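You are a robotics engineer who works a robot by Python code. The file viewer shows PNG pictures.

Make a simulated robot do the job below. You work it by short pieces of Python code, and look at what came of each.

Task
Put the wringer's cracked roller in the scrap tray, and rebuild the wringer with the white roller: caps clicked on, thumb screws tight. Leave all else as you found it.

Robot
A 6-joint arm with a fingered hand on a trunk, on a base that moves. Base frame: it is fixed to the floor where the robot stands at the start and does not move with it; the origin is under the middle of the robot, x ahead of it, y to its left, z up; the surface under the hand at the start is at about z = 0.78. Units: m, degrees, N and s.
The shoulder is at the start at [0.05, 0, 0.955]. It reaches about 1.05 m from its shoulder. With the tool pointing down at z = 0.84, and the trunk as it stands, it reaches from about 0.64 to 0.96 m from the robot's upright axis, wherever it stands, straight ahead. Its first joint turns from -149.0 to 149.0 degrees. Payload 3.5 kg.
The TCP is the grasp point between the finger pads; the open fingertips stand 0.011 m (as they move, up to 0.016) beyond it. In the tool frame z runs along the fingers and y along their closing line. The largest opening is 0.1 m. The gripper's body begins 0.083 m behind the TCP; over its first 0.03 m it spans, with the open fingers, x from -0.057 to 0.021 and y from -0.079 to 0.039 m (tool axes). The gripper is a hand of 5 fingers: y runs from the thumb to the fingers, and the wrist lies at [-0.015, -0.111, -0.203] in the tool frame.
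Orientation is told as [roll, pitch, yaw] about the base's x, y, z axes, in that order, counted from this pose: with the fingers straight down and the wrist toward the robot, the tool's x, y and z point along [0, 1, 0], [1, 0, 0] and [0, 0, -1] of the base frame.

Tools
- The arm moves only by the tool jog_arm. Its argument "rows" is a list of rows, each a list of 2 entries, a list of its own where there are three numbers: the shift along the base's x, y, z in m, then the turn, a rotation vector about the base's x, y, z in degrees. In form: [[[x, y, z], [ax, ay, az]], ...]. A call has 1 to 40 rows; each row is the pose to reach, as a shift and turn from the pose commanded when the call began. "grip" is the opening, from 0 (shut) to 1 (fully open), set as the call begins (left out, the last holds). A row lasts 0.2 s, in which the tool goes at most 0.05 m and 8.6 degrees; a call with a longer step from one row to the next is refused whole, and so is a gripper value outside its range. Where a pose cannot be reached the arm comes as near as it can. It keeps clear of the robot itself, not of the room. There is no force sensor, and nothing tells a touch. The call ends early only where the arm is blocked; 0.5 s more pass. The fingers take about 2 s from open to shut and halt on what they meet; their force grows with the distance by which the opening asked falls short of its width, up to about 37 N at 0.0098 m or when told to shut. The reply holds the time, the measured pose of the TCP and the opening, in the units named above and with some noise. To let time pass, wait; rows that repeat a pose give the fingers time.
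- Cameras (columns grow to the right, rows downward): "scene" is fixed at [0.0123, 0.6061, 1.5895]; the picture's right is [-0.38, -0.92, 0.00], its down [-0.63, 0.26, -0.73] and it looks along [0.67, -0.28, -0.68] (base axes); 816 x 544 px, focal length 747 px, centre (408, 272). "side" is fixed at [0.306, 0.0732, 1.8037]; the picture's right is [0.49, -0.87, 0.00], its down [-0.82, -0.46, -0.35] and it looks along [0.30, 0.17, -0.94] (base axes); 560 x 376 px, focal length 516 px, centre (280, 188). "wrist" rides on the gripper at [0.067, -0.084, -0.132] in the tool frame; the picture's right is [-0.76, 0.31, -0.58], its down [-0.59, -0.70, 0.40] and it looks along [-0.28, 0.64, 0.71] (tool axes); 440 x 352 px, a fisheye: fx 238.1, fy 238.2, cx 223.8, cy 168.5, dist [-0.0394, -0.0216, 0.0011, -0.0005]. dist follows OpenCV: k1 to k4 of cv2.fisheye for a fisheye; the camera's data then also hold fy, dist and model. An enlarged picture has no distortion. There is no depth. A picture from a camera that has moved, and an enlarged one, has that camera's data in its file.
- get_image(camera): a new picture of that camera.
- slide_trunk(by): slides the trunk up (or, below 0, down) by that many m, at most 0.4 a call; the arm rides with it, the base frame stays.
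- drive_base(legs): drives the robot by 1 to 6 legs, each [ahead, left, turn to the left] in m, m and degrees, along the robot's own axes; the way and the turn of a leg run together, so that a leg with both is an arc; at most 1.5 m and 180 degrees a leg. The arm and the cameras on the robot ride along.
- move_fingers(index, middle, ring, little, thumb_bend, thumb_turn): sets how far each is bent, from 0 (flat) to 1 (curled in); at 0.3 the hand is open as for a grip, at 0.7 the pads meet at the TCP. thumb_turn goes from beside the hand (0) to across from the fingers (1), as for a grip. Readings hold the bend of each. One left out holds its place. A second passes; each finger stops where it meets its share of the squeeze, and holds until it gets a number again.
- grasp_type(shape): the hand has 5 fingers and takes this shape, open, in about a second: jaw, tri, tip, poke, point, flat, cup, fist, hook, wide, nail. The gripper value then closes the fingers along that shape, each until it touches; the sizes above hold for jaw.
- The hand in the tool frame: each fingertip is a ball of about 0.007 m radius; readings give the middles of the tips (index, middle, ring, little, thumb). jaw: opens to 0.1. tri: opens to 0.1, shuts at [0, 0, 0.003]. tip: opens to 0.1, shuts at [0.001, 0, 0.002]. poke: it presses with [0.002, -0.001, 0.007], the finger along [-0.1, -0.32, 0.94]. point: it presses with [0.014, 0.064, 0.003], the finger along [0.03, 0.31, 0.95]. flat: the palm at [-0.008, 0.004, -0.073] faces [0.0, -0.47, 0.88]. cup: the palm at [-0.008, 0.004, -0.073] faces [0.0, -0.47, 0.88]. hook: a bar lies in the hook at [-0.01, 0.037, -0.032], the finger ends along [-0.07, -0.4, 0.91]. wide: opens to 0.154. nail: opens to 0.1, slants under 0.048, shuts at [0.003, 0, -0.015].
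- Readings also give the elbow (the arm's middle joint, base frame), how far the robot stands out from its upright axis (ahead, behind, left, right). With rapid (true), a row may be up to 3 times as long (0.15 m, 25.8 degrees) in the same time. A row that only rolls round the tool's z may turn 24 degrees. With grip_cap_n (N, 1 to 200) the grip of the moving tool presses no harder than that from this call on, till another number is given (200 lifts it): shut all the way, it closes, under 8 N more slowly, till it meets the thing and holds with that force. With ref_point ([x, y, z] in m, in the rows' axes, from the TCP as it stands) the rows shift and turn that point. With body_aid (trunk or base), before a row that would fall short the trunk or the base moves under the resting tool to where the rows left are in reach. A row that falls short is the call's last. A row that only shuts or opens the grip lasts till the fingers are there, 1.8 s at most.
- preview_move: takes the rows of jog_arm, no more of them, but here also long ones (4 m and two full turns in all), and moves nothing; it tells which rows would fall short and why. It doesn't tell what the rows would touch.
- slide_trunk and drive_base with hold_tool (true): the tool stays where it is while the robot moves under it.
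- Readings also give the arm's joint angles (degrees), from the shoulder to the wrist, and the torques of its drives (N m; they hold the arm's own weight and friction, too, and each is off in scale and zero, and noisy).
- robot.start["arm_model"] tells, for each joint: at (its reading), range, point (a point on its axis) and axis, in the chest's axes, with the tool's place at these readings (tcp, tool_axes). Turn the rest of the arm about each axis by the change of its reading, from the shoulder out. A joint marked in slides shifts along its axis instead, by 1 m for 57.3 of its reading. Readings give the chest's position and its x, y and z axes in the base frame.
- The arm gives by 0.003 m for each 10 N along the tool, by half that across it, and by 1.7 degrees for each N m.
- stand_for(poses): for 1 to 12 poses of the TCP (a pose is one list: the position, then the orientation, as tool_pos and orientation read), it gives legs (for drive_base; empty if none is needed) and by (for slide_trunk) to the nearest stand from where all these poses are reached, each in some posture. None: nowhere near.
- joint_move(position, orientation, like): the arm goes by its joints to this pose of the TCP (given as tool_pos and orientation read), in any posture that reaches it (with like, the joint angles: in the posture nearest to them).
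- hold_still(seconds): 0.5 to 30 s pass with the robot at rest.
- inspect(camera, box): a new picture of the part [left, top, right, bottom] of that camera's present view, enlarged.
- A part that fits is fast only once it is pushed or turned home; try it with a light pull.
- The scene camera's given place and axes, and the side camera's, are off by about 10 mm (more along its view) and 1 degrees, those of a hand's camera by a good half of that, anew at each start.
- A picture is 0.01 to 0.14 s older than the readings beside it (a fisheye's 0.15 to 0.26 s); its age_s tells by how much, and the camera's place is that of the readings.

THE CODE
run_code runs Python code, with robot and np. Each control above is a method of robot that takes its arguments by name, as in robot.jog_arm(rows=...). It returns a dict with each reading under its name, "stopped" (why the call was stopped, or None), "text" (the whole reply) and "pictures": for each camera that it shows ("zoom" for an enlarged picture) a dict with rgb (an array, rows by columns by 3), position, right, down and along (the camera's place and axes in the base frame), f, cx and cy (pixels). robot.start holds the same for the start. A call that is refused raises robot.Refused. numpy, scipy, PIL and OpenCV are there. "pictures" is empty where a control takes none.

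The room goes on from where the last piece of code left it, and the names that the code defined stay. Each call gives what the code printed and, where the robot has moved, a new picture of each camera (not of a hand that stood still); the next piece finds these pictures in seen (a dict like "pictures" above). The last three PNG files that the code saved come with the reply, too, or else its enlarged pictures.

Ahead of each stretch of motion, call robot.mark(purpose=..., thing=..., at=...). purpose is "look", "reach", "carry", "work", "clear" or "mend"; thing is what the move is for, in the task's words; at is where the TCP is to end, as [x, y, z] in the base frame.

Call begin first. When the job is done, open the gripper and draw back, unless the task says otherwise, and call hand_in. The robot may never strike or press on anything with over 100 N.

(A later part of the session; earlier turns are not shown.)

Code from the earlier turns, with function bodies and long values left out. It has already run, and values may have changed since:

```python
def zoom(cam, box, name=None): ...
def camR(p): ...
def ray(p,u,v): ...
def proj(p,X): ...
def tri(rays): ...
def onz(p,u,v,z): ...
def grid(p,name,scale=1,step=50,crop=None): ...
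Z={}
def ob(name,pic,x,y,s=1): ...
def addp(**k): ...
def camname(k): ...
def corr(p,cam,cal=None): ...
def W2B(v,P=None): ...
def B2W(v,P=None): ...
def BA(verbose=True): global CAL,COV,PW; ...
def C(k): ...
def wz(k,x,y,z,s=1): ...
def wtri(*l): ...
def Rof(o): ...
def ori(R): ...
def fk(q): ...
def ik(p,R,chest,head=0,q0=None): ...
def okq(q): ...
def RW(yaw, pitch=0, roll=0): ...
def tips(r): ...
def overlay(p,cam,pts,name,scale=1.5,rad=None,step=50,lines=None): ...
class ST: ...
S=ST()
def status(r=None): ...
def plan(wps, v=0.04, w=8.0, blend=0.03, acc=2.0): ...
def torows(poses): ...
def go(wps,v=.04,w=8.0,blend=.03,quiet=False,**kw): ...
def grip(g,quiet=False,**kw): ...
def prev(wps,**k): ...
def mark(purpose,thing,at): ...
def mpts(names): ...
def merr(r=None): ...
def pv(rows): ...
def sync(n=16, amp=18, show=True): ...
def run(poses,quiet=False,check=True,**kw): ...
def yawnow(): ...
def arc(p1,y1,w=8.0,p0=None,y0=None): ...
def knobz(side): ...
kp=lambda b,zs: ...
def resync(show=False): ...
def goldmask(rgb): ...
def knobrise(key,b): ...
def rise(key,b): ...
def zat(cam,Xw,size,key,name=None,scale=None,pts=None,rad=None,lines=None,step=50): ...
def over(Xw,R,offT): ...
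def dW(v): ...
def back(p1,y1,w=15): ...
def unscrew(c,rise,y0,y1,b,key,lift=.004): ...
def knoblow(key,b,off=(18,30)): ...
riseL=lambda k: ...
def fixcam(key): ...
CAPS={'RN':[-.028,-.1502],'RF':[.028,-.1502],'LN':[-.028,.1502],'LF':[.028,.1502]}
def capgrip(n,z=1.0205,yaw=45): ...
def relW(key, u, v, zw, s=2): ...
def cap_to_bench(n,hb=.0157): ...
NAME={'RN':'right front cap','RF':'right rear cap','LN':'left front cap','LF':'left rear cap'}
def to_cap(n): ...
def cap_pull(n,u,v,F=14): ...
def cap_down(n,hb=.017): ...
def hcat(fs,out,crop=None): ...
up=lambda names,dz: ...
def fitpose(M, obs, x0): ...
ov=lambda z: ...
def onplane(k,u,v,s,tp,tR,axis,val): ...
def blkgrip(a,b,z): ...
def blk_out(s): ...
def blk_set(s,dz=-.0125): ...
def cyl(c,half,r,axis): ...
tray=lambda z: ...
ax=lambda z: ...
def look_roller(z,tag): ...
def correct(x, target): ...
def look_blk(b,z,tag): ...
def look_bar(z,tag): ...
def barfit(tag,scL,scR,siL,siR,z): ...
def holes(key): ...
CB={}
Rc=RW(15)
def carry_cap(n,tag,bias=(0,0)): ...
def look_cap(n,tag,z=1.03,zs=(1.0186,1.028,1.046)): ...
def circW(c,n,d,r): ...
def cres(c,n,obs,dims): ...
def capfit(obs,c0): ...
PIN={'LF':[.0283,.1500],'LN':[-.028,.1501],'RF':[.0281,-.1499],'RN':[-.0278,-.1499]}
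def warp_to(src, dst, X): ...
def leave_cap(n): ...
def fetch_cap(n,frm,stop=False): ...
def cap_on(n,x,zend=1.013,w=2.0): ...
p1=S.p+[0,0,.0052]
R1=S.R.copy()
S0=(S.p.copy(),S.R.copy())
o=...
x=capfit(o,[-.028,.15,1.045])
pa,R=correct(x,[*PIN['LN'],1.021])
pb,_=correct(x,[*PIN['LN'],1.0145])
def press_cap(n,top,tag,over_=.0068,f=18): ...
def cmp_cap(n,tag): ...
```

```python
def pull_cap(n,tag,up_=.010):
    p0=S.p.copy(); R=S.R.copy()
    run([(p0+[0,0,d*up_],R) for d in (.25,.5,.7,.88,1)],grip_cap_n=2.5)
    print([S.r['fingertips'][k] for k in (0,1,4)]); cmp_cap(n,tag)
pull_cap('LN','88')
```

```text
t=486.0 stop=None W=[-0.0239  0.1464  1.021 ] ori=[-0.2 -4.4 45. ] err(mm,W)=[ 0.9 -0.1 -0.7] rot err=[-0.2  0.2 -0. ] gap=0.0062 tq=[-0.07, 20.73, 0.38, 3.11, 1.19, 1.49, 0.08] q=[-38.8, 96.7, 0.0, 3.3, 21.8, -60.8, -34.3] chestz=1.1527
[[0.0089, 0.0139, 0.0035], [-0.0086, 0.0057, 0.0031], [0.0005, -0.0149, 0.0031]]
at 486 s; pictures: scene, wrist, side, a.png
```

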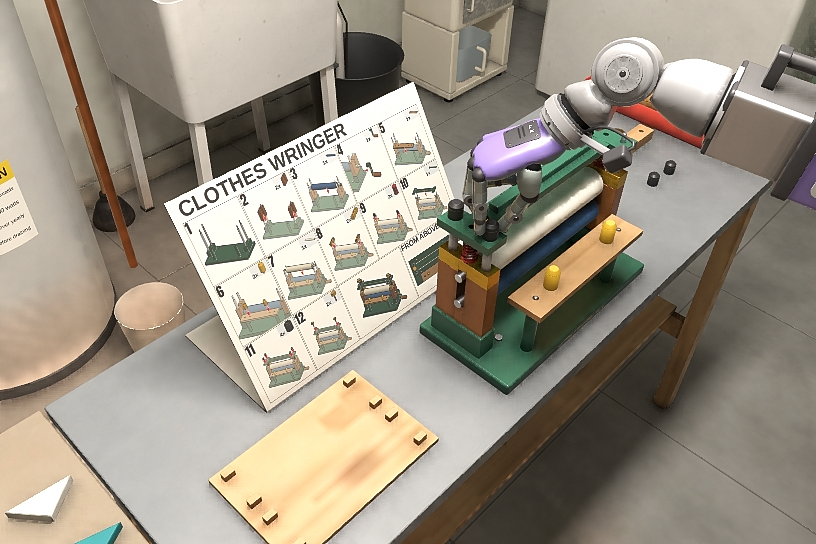

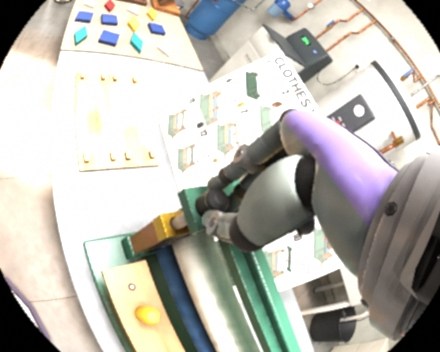

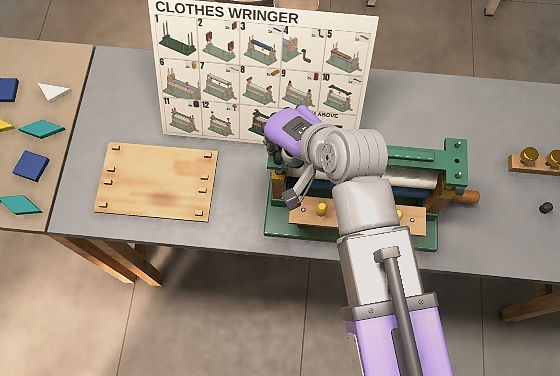

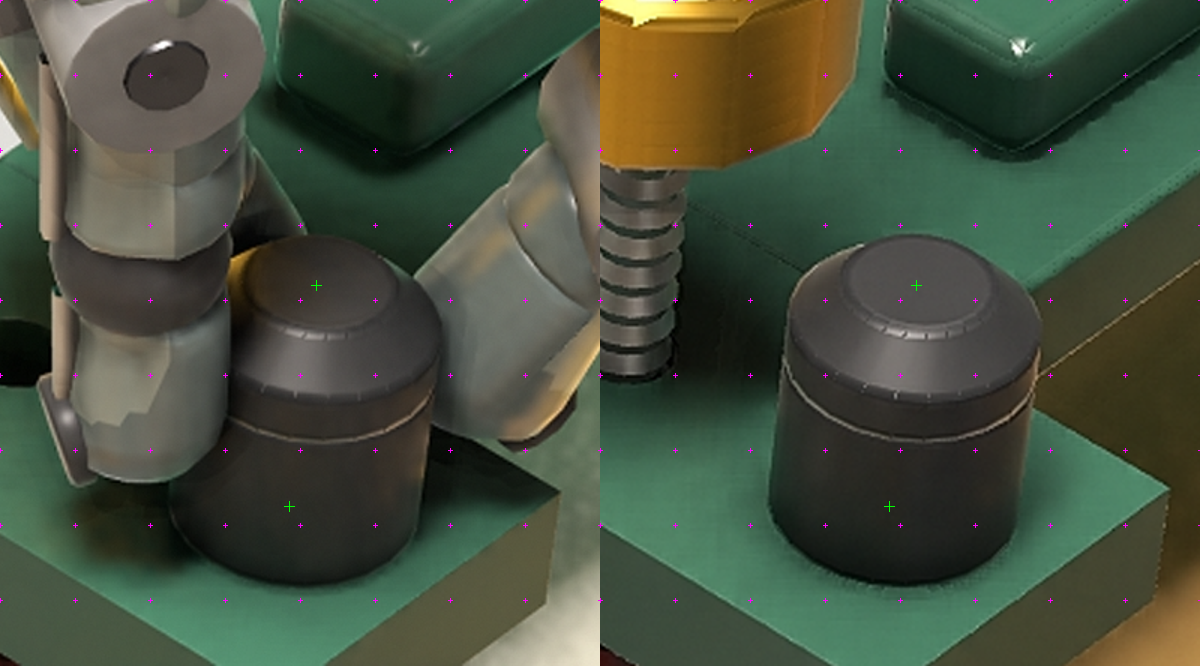

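```python
leave_cap('LN')
fetch_cap('RF','LN',stop=True)
print(np.round([B2W(t) for t in tips(S.r)],4))
zat('scene',CB['RF']+[0,0,.008],100,'scC89','a.png',pts=list(tips(S.r)))
zat('side',CB['RF']+[0,0,.008],93,'siC89','b.png',pts=list(tips(S.r)))
zat('wrist',CB['RF']+[0,0,.005],100,'wC89','c.png',pts=list(tips(S.r)))
print('LF ref',relW('wC75',434,417,.8047-.0012))
```

```text
t=491.9 stop=None W=[ 0.0122 -0.4026  0.8195] ori=[ 0.2 -0.3 15.2] err(mm,W)=[ 1.9 -2.4  0.2] rot err=[ 0.3 -0.1  0.2] gap=0.043 tq=[-0.18, 19.96, -0.21, -5.63, 0.42, 0.44, 0.04] q=[10.3, 78.3, 0.0, 9.5, 33.4, -56.6, -62.2] chestz=1.1518
[[ 0.037  -0.387   0.8158]
 [ 0.0413 -0.4035  0.8167]
 [ 0.0025 -0.4308  0.8607]
 [ 0.0054 -0.4392  0.8683]
 [-0.016  -0.4104  0.8165]]
LF ref [ 0.002   0.0009 -0.0152]
at 492 s; pictures: scene, wrist, side, a.png, b.png, c.png
```

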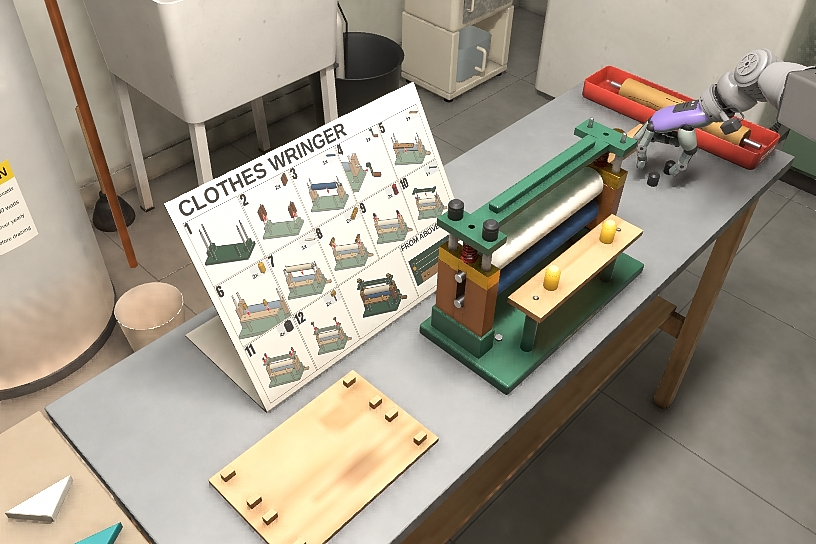

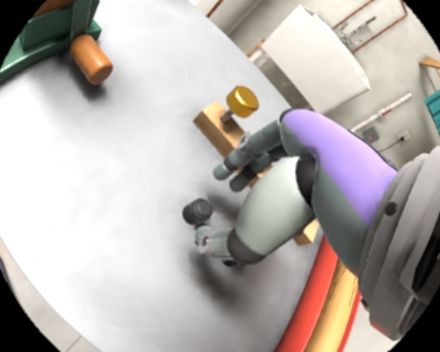

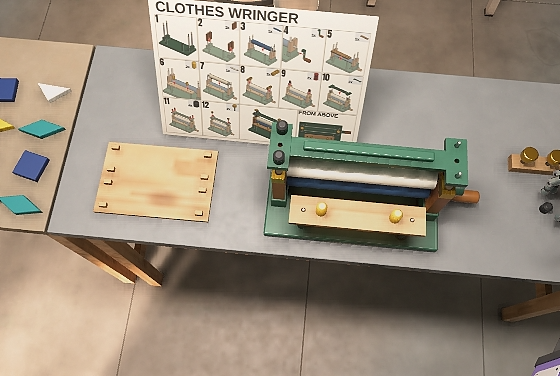

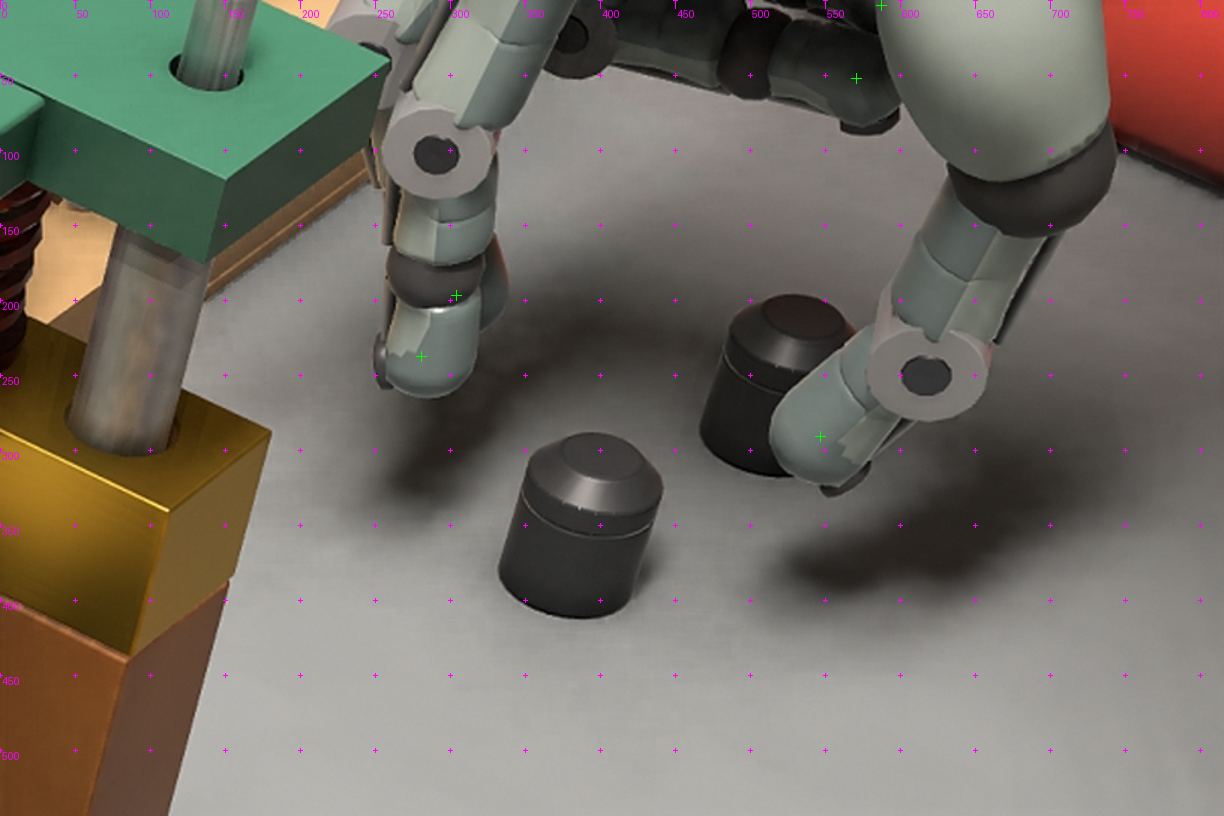

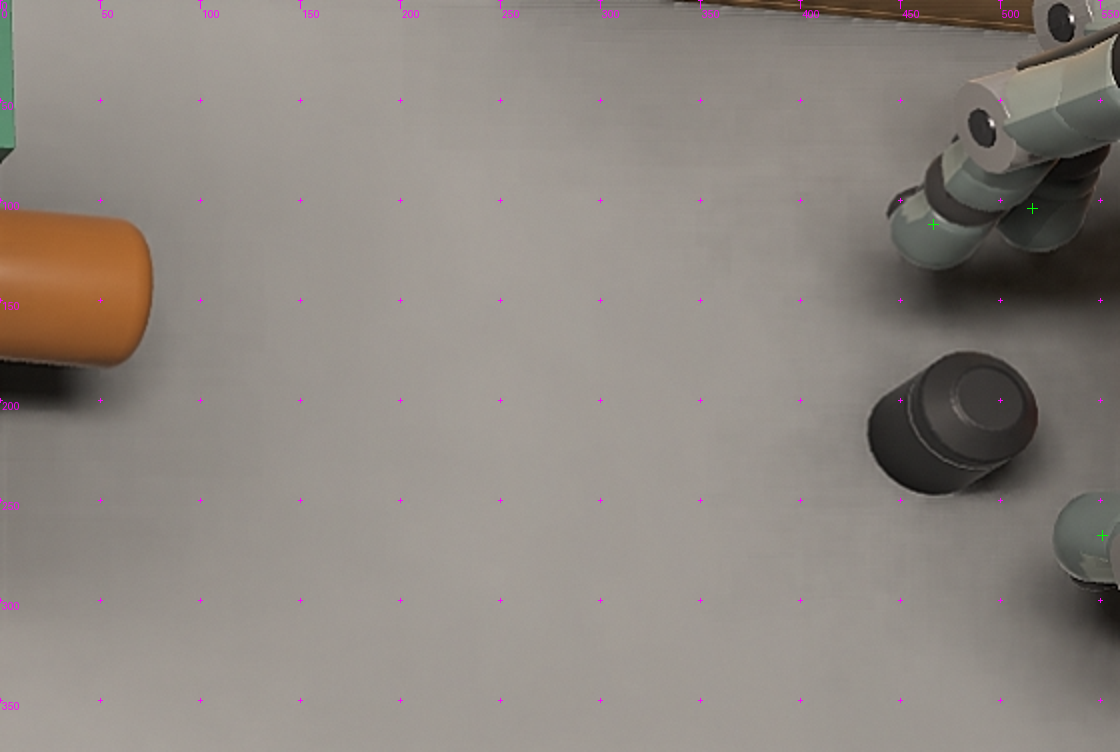

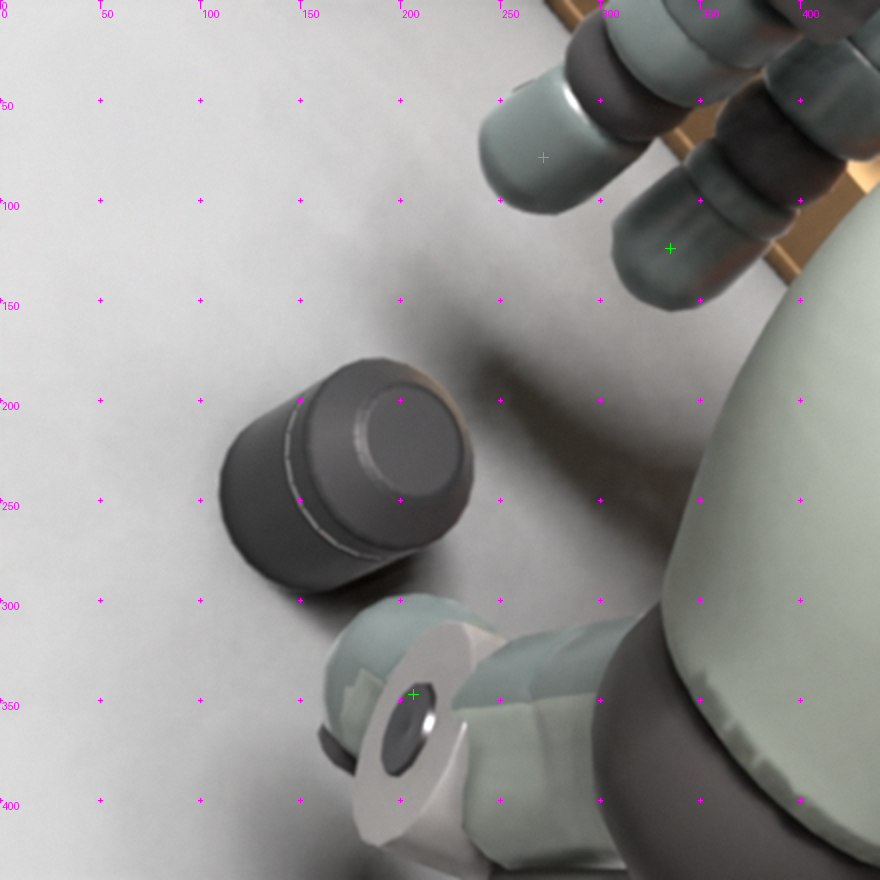

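```python
def settle_on(n,zr=.7985):
    want=np.array([CB[n][0]-.0015,CB[n][1]-.0008,zr]); rd=B2W(np.array(S.r['tool_pos']))
    p=S.p+dW((want-rd)*[.8,.8,1]); go([(p,Rc,.012)])
    e=want-B2W(np.array(S.r['tool_pos'])); ex=(Rc.T@dW(e))[0]; print('left over',np.round(e*1000,1),'across',round(ex*1000,1))
    return e,ex
e,ex=settle_on('RF')
if abs(ex)>.0009:
    run([(S.p+dW([e[0],e[1],0]),Rc)])
zat('wrist',CB['RF']+[0,0,-.005],90,'wC90','c.png',pts=list(tips(S.r)))
print(Rc.T@(W2B(CB['RF'])-np.array(S.r['tool_pos'])))
```

```text
t=492.9 stop=None W=[ 0.0086 -0.3997  0.7991] ori=[ 0.1 -0.3 15.2] err(mm,W)=[ 0.2 -1.   0.8] rot err=[ 0.3 -0.2  0.2] gap=0.043 tq=[-0.13, 18.64, 0.36, -6.58, 0.55, 0.34, 0.09] q=[10.3, 76.5, 0.0, 9.6, 34.0, -55.1, -63.4] chestz=1.1518
left over [ 1.2 -1.  -0.6] across -1.3
t=493.6 stop=None W=[ 0.0094 -0.4007  0.8   ] ori=[ 0.1 -0.3 15.2] err(mm,W)=[-0.2 -1.   1.7] rot err=[ 0.3 -0.2  0.2] gap=0.043 tq=[0.03, 19.52, 0.0, -7.01, 0.56, 0.36, 0.08] q=[10.3, 76.6, 0.0, 9.7, 33.9, -55.2, -63.3] chestz=1.1518
[ 0.0002  0.0021 -0.0043]
at 494 s; pictures: scene, wrist, side, c.png
```

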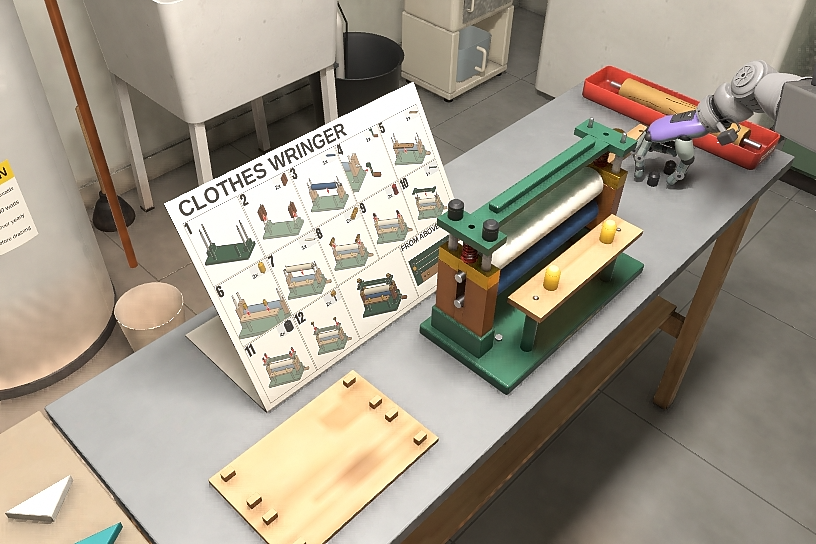

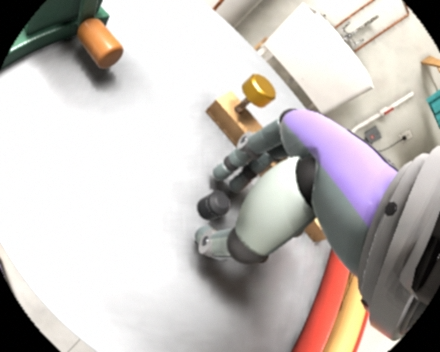

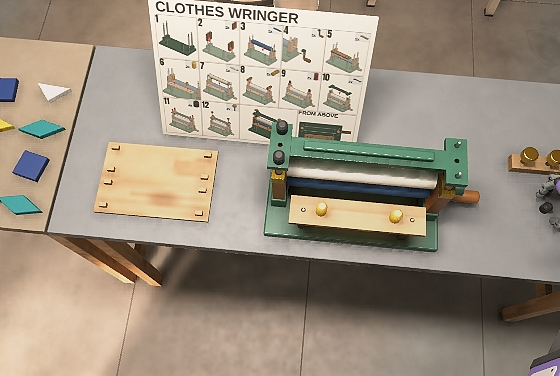

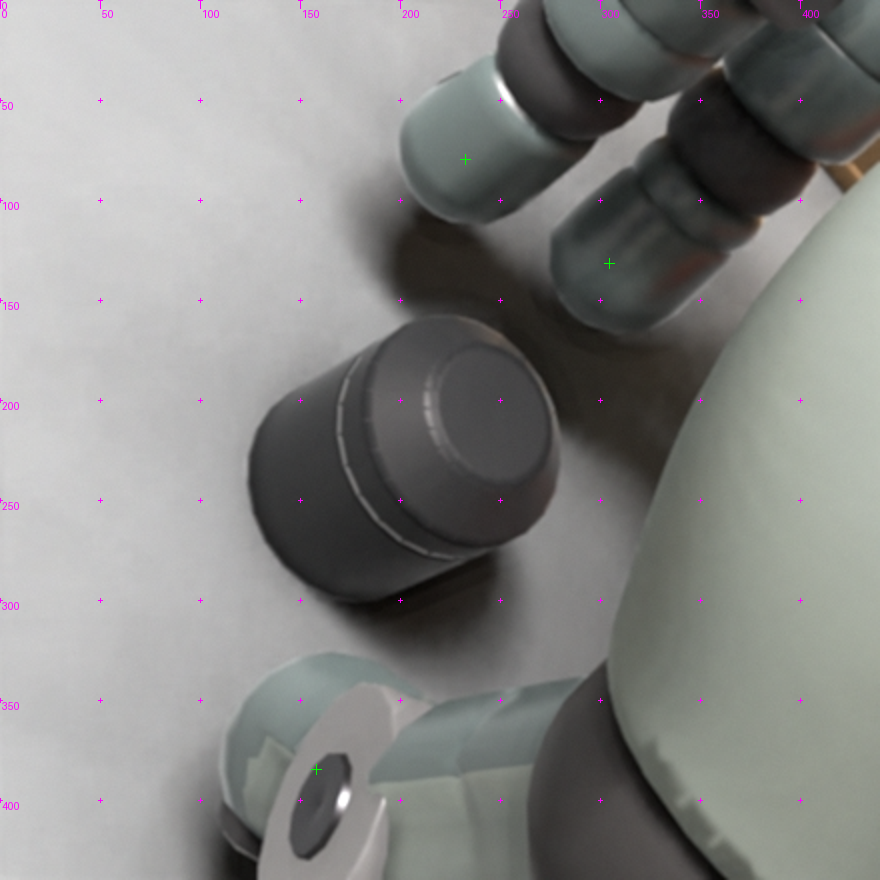

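```python
print('RF',Rc.T@dW(relW('wC90',492,412,.8043)),'LF',Rc.T@dW(relW('wC76',510,418,.8047)))
p=S.p-[0,0,.0015]
run([(p,Rc)]*3,grip=0,grip_cap_n=12)
ft=[S.r['fingertips'][k] for k in (0,1,4)]; print(ft)
if .008<S.r['finger_gap']<.019: carry_cap('RF','91',bias=(0,.0005))
print([S.r['fingertips'][k] for k in (0,1,4)])
```

```text
RF [ 0.0007  0.0012 -0.0046] LF [-0.0011  0.0021 -0.0075]
t=494.6 stop=None W=[ 0.01   -0.4014  0.8007] ori=[ 0.1 -0.3 15.2] err(mm,W)=[ 0.5 -1.7  3.9] rot err=[ 0.3 -0.2  0.2] gap=0.0207 tq=[-0.36, 18.75, 0.63, -6.38, 0.57, 0.42, 0.08] q=[10.3, 76.5, 0.0, 9.7, 34.0, -55.1, -63.4] chestz=1.1518
[[0.0093, 0.0151, 0.0044], [-0.0081, 0.0176, 0.0038], [0.0005, -0.0193, 0.0035]]
[[0.0093, 0.0151, 0.0044], [-0.0081, 0.0176, 0.0038], [0.0005, -0.0193, 0.0035]]
at 495 s; pictures: scene, wrist, side
```

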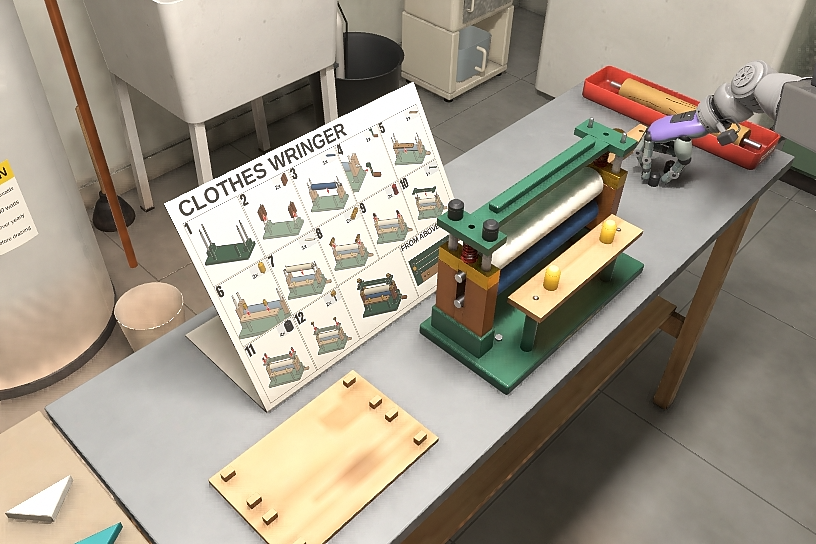

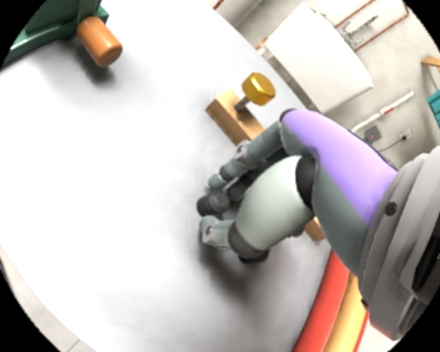

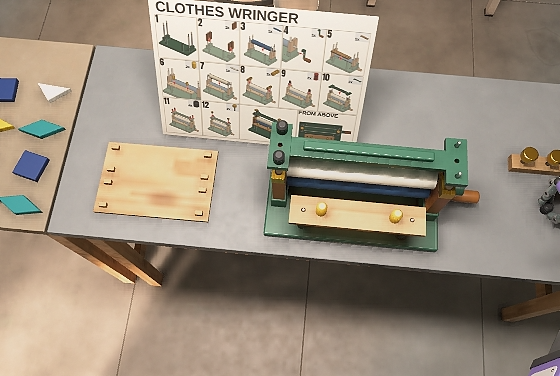

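```python
p=S.p-[0,0,.0015]
run([(p,Rc)]*4,grip=0,grip_cap_n=12)
ft=[S.r['fingertips'][k] for k in (0,1,4)]; print(ft)
if .008<S.r['finger_gap']<.019: carry_cap('RF','91',bias=(0,.0005))
print([S.r['fingertips'][k] for k in (0,1,4)])
```

```text
t=496.0 stop=None W=[ 0.0094 -0.4005  0.7959] ori=[ 0.1 -0.3 15.2] err(mm,W)=[-0.1 -0.8  0.6] rot err=[ 0.3 -0.2  0.2] gap=0.0133 tq=[-0.33, 19.05, 0.58, -6.63, 0.63, 0.53, 0.04] q=[10.3, 76.3, 0.0, 9.7, 34.1, -54.9, -63.6] chestz=1.1518
[[0.0091, 0.013, 0.0042], [-0.0093, 0.0087, 0.0029], [-0.0006, -0.0135, 0.0027]]
t=499.2 stop=None W=[ 0.0292 -0.15    1.0407] ori=[-0.3 -0.1 44.9] err(mm,W)=[1.9 0.4 0.7] rot err=[-0.  -0.3 -0.1] gap=0.0094 tq=[0.04, 17.76, 1.38, 3.21, 0.69, 0.46, 0.0] q=[-9.4, 98.7, 0.0, 7.1, 31.6, -78.9, -59.7] chestz=1.153
[[0.0086, 0.0132, 0.004], [-0.009, 0.0079, 0.0023], [-0.0001, -0.0127, 0.0025]]
at 499 s; pictures: scene, wrist, side, a.png, b.png, c.png
```

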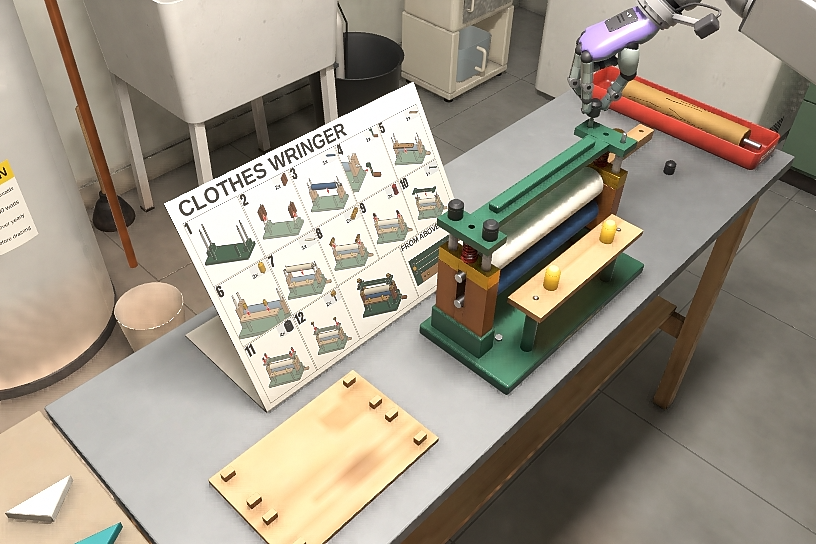

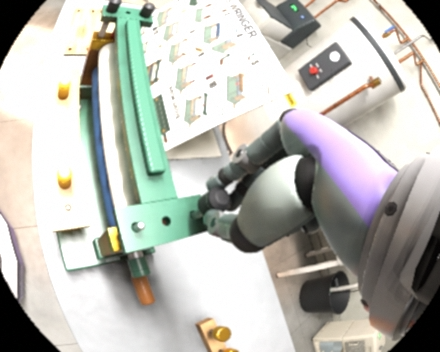

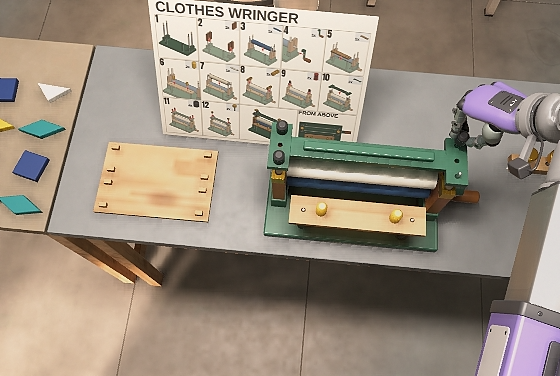

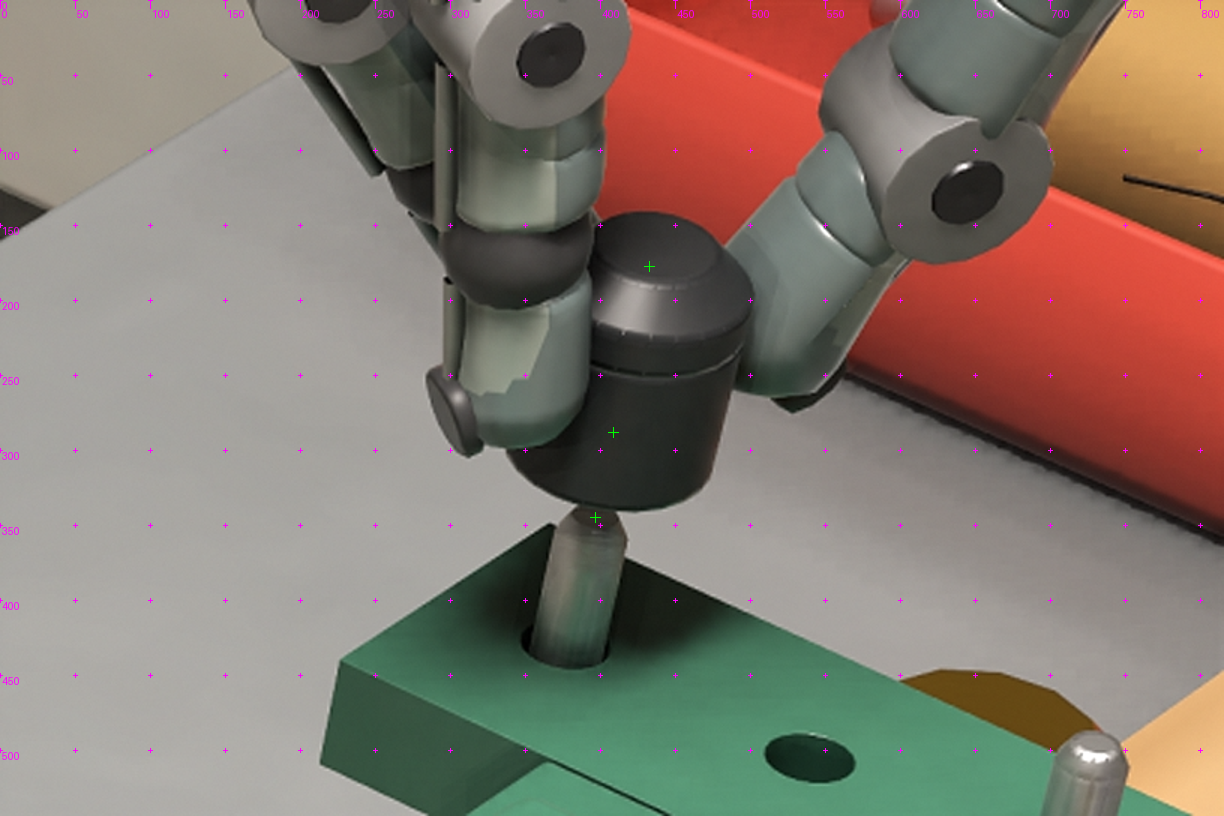

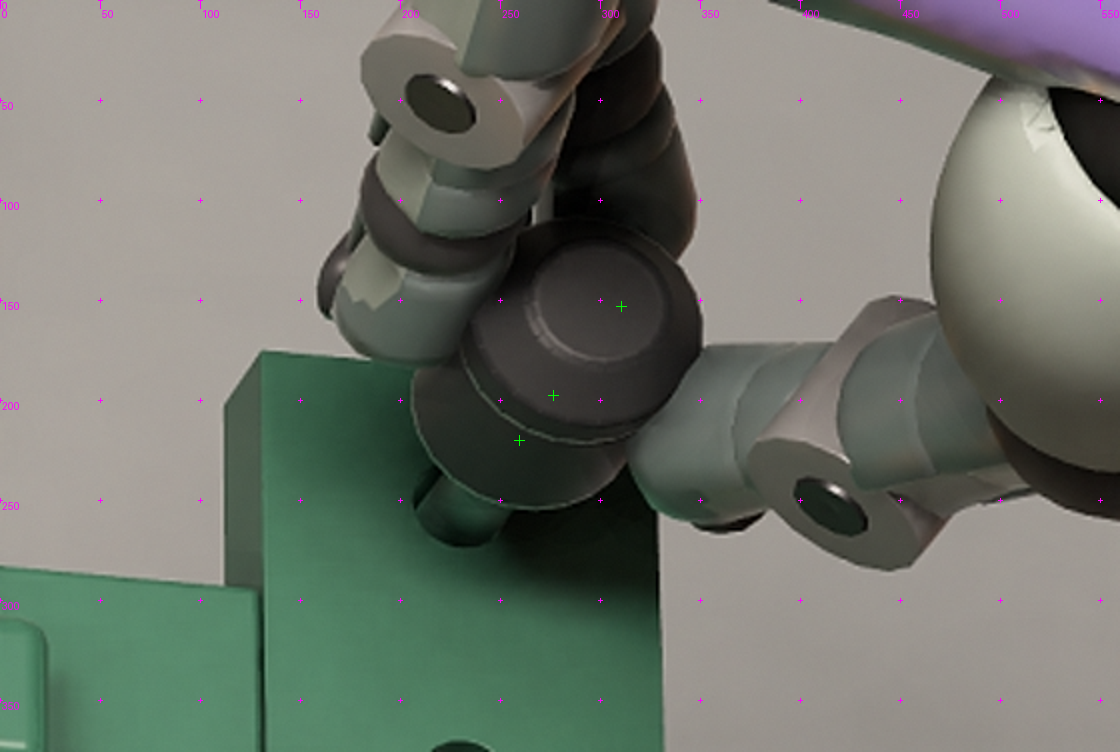

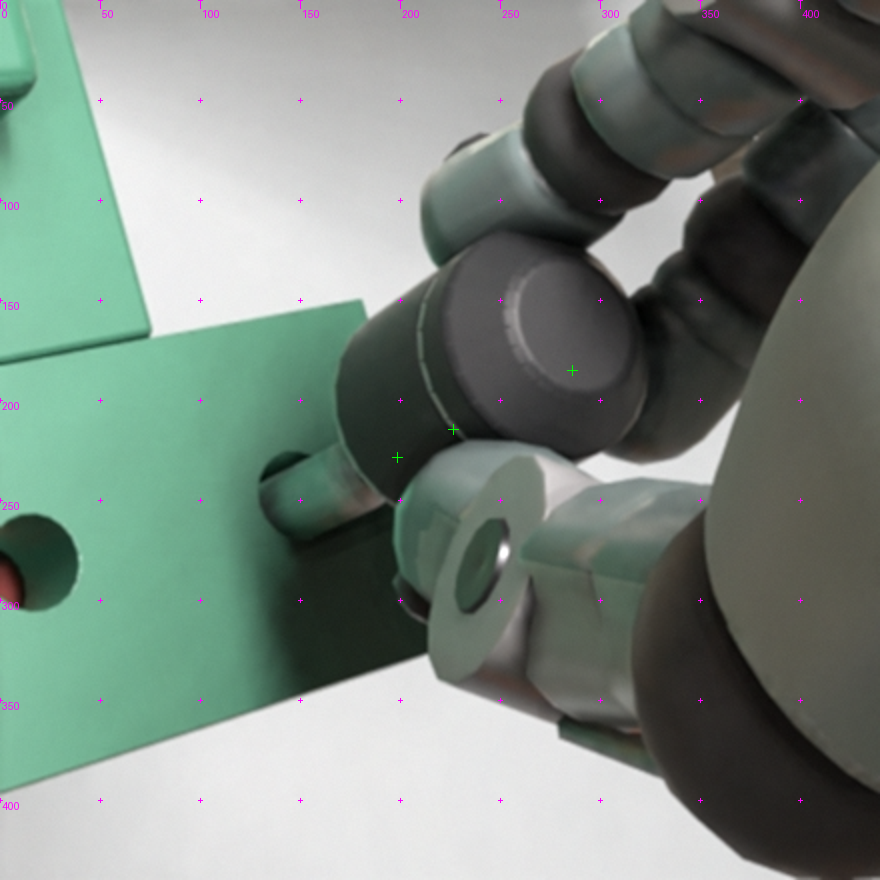

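```python
o=[('top','sc91',(657,246)),('top','si91',(601,299)),('ring','sc91',[(592,360),(630,372),(670,376),(710,368),(738,355)]),('bot','sc91',[(507,452),(530,482),(570,501),(630,511),(670,506),(700,490)]),
('ring','si91',[(462,350),(480,395),(520,427),(575,441),(620,436)]),('bot','si91',[(412,400),(425,450),(465,492),(530,509),(590,495),(620,468)])]
x=capfit(o,[.028,-.148,1.049])
pa,R=correct(x,[*PIN['RF'],1.0215])
go([(pa,R,.003)],w=2.0)
look_cap('RF','92',zs=(1.0215,1.0441))
```

```text
top [ 0.0261 -0.147   1.0502] bottom [ 0.0267 -0.1476  1.0276] tilt [-1.4 -1.6  0. ] rms 1.7
t=500.2 stop=None W=[ 0.0286 -0.1517  1.0343] ori=[ 2.  -0.2 44.9] err(mm,W)=[-0.4  1.4  0.5] rot err=[ 0.3 -0.2 -0.1] gap=0.0094 tq=[-0.16, 17.82, 0.26, 3.15, 0.7, 0.3, 0.13] q=[-8.8, 97.9, 0.0, 7.5, 33.0, -80.1, -59.4] chestz=1.153
at 500 s; pictures: scene, wrist, side, a.png, b.png, c.png
```

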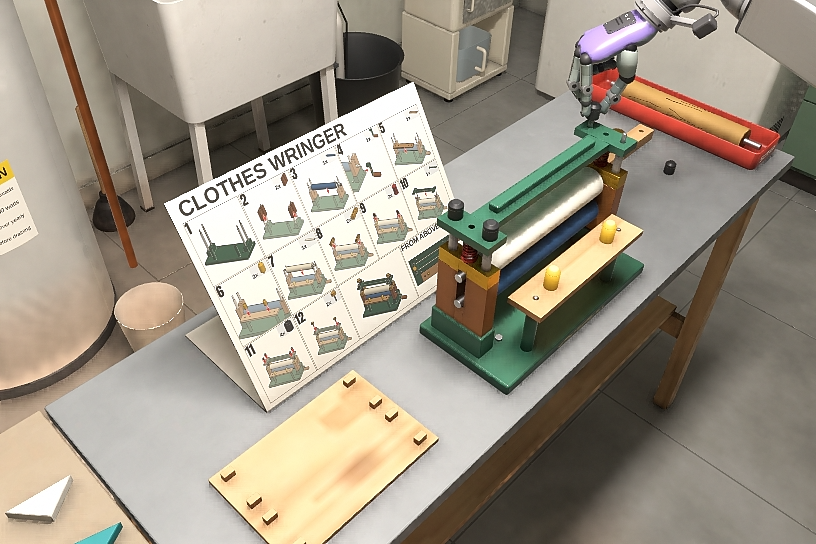

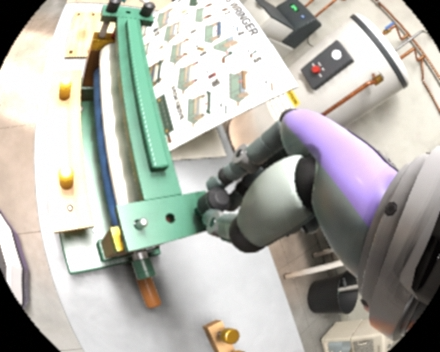

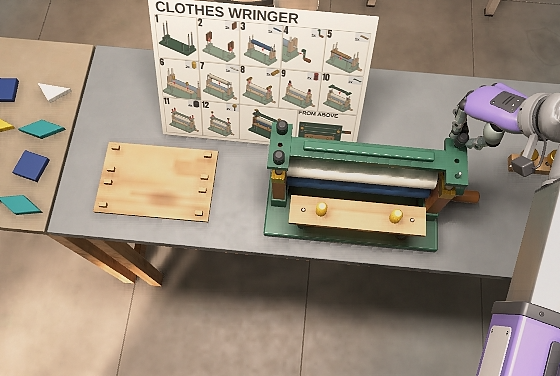

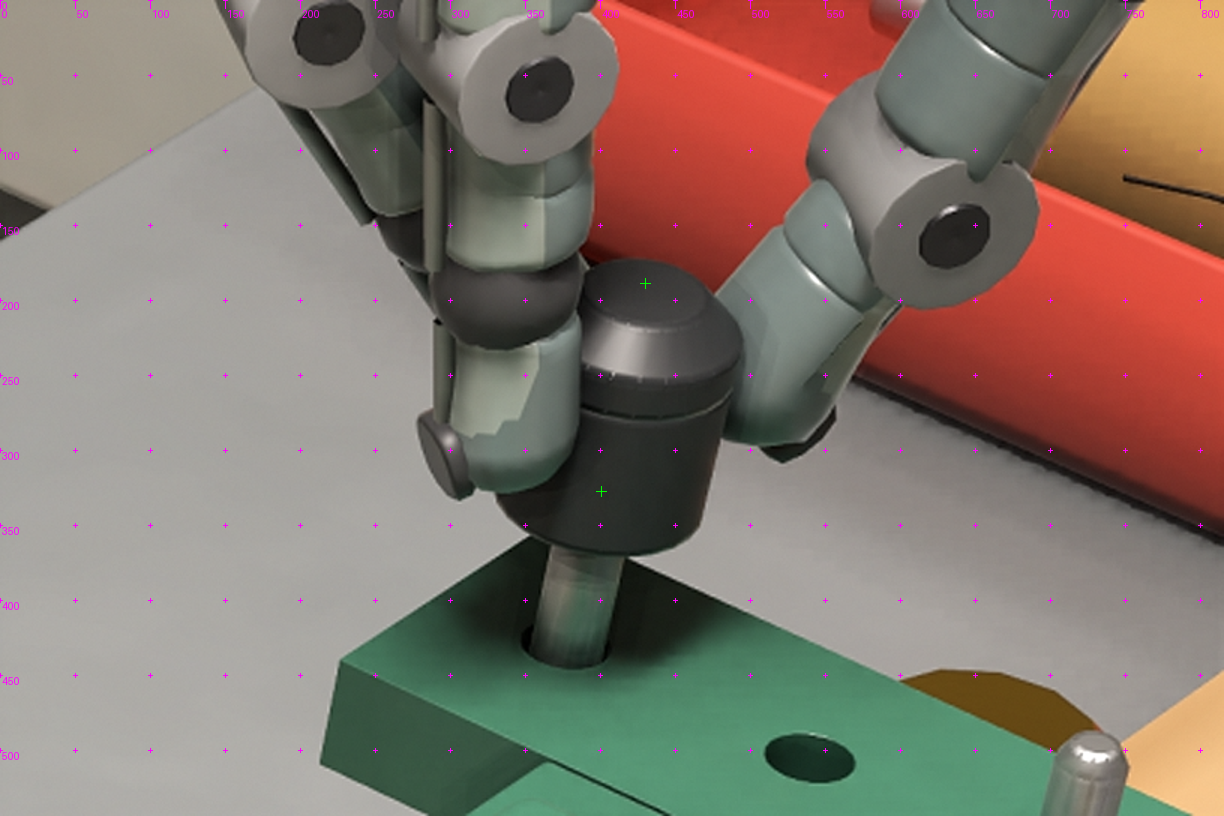

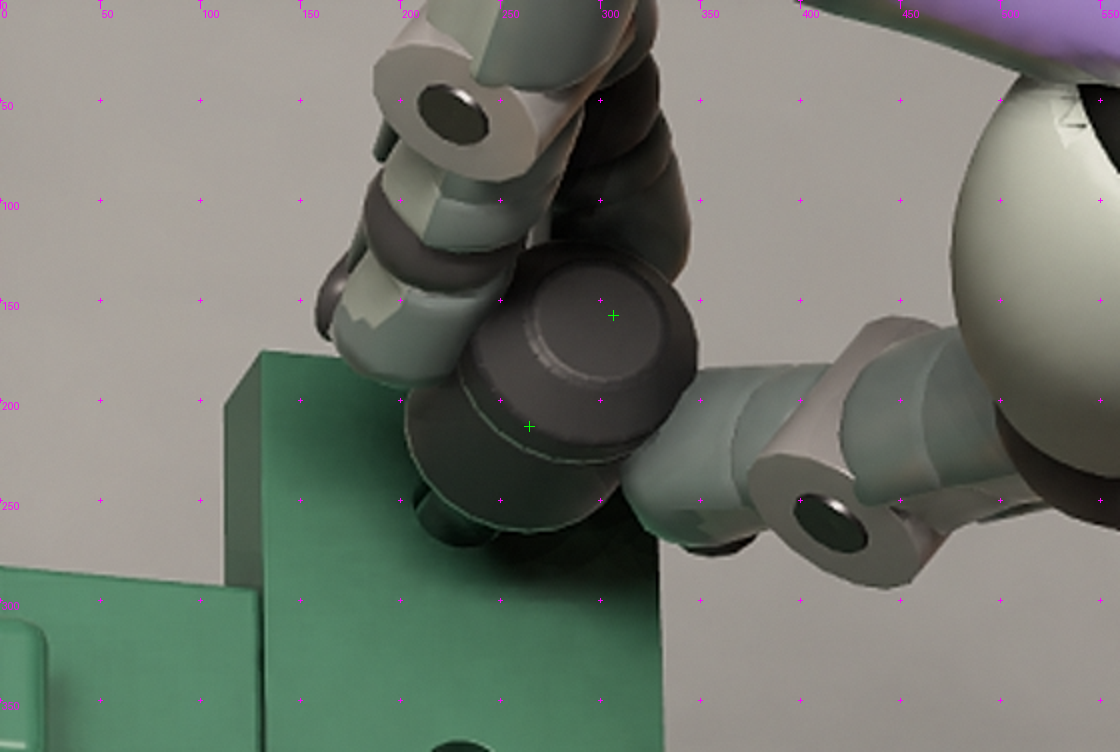

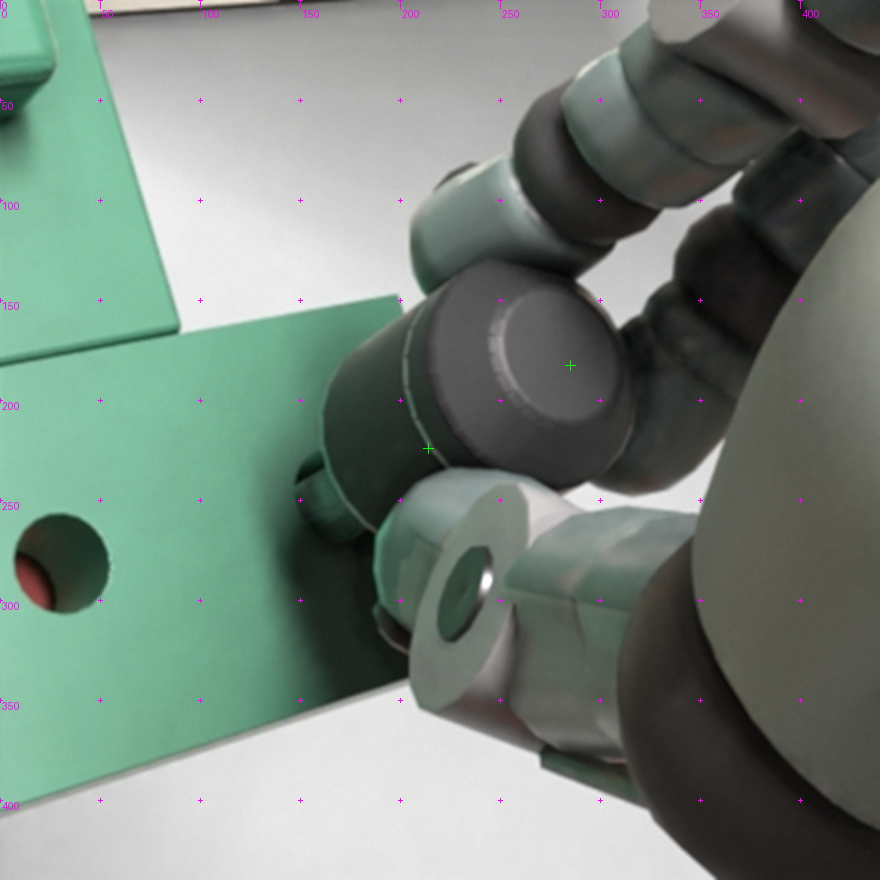

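```python
o=[('top','sc92',(645,293)),('top','si92',(599,320)),('ring','sc92',[(582,404),(620,416),(660,419),(700,413),(728,397)]),('bot','sc92',[(497,495),(520,527),(560,546),(620,556),(660,551),(690,536)]),
('ring','si92',[(460,372),(478,415),(518,448),(572,462),(618,457)]),('bot','si92',[(405,422),(418,470),(458,513),(525,531),(585,516),(614,490)])]
x=capfit(o,[.028,-.149,1.044])
x[3:]=0
pa,R=correct(x,[*PIN['RF'],1.0208]); pb,_=correct(x,[*PIN['RF'],1.0145])
run([(pa,R),(pa-[0,0,.001],R),((pa+pb)/2,R),(pb,R)])
look_cap('RF','93',zs=(1.0145,1.0371))
```

```text
top [ 0.0272 -0.1489  1.0441] bottom [ 0.0274 -0.1489  1.0215] tilt [-0.1 -0.4  0. ] rms 1.6
t=501.3 stop=None W=[ 0.0316 -0.1537  1.0275] ori=[ 2.  -0.2 44.9] err(mm,W)=[1.8 0.3 0.7] rot err=[ 0.3 -0.2 -0.1] gap=0.0092 tq=[-0.36, 18.4, -0.28, 3.3, 0.76, 0.48, -0.02] q=[-8.7, 97.2, 0.0, 7.5, 33.1, -79.6, -59.8] chestz=1.153
at 501 s; pictures: scene, wrist, side, a.png, b.png, c.png
```

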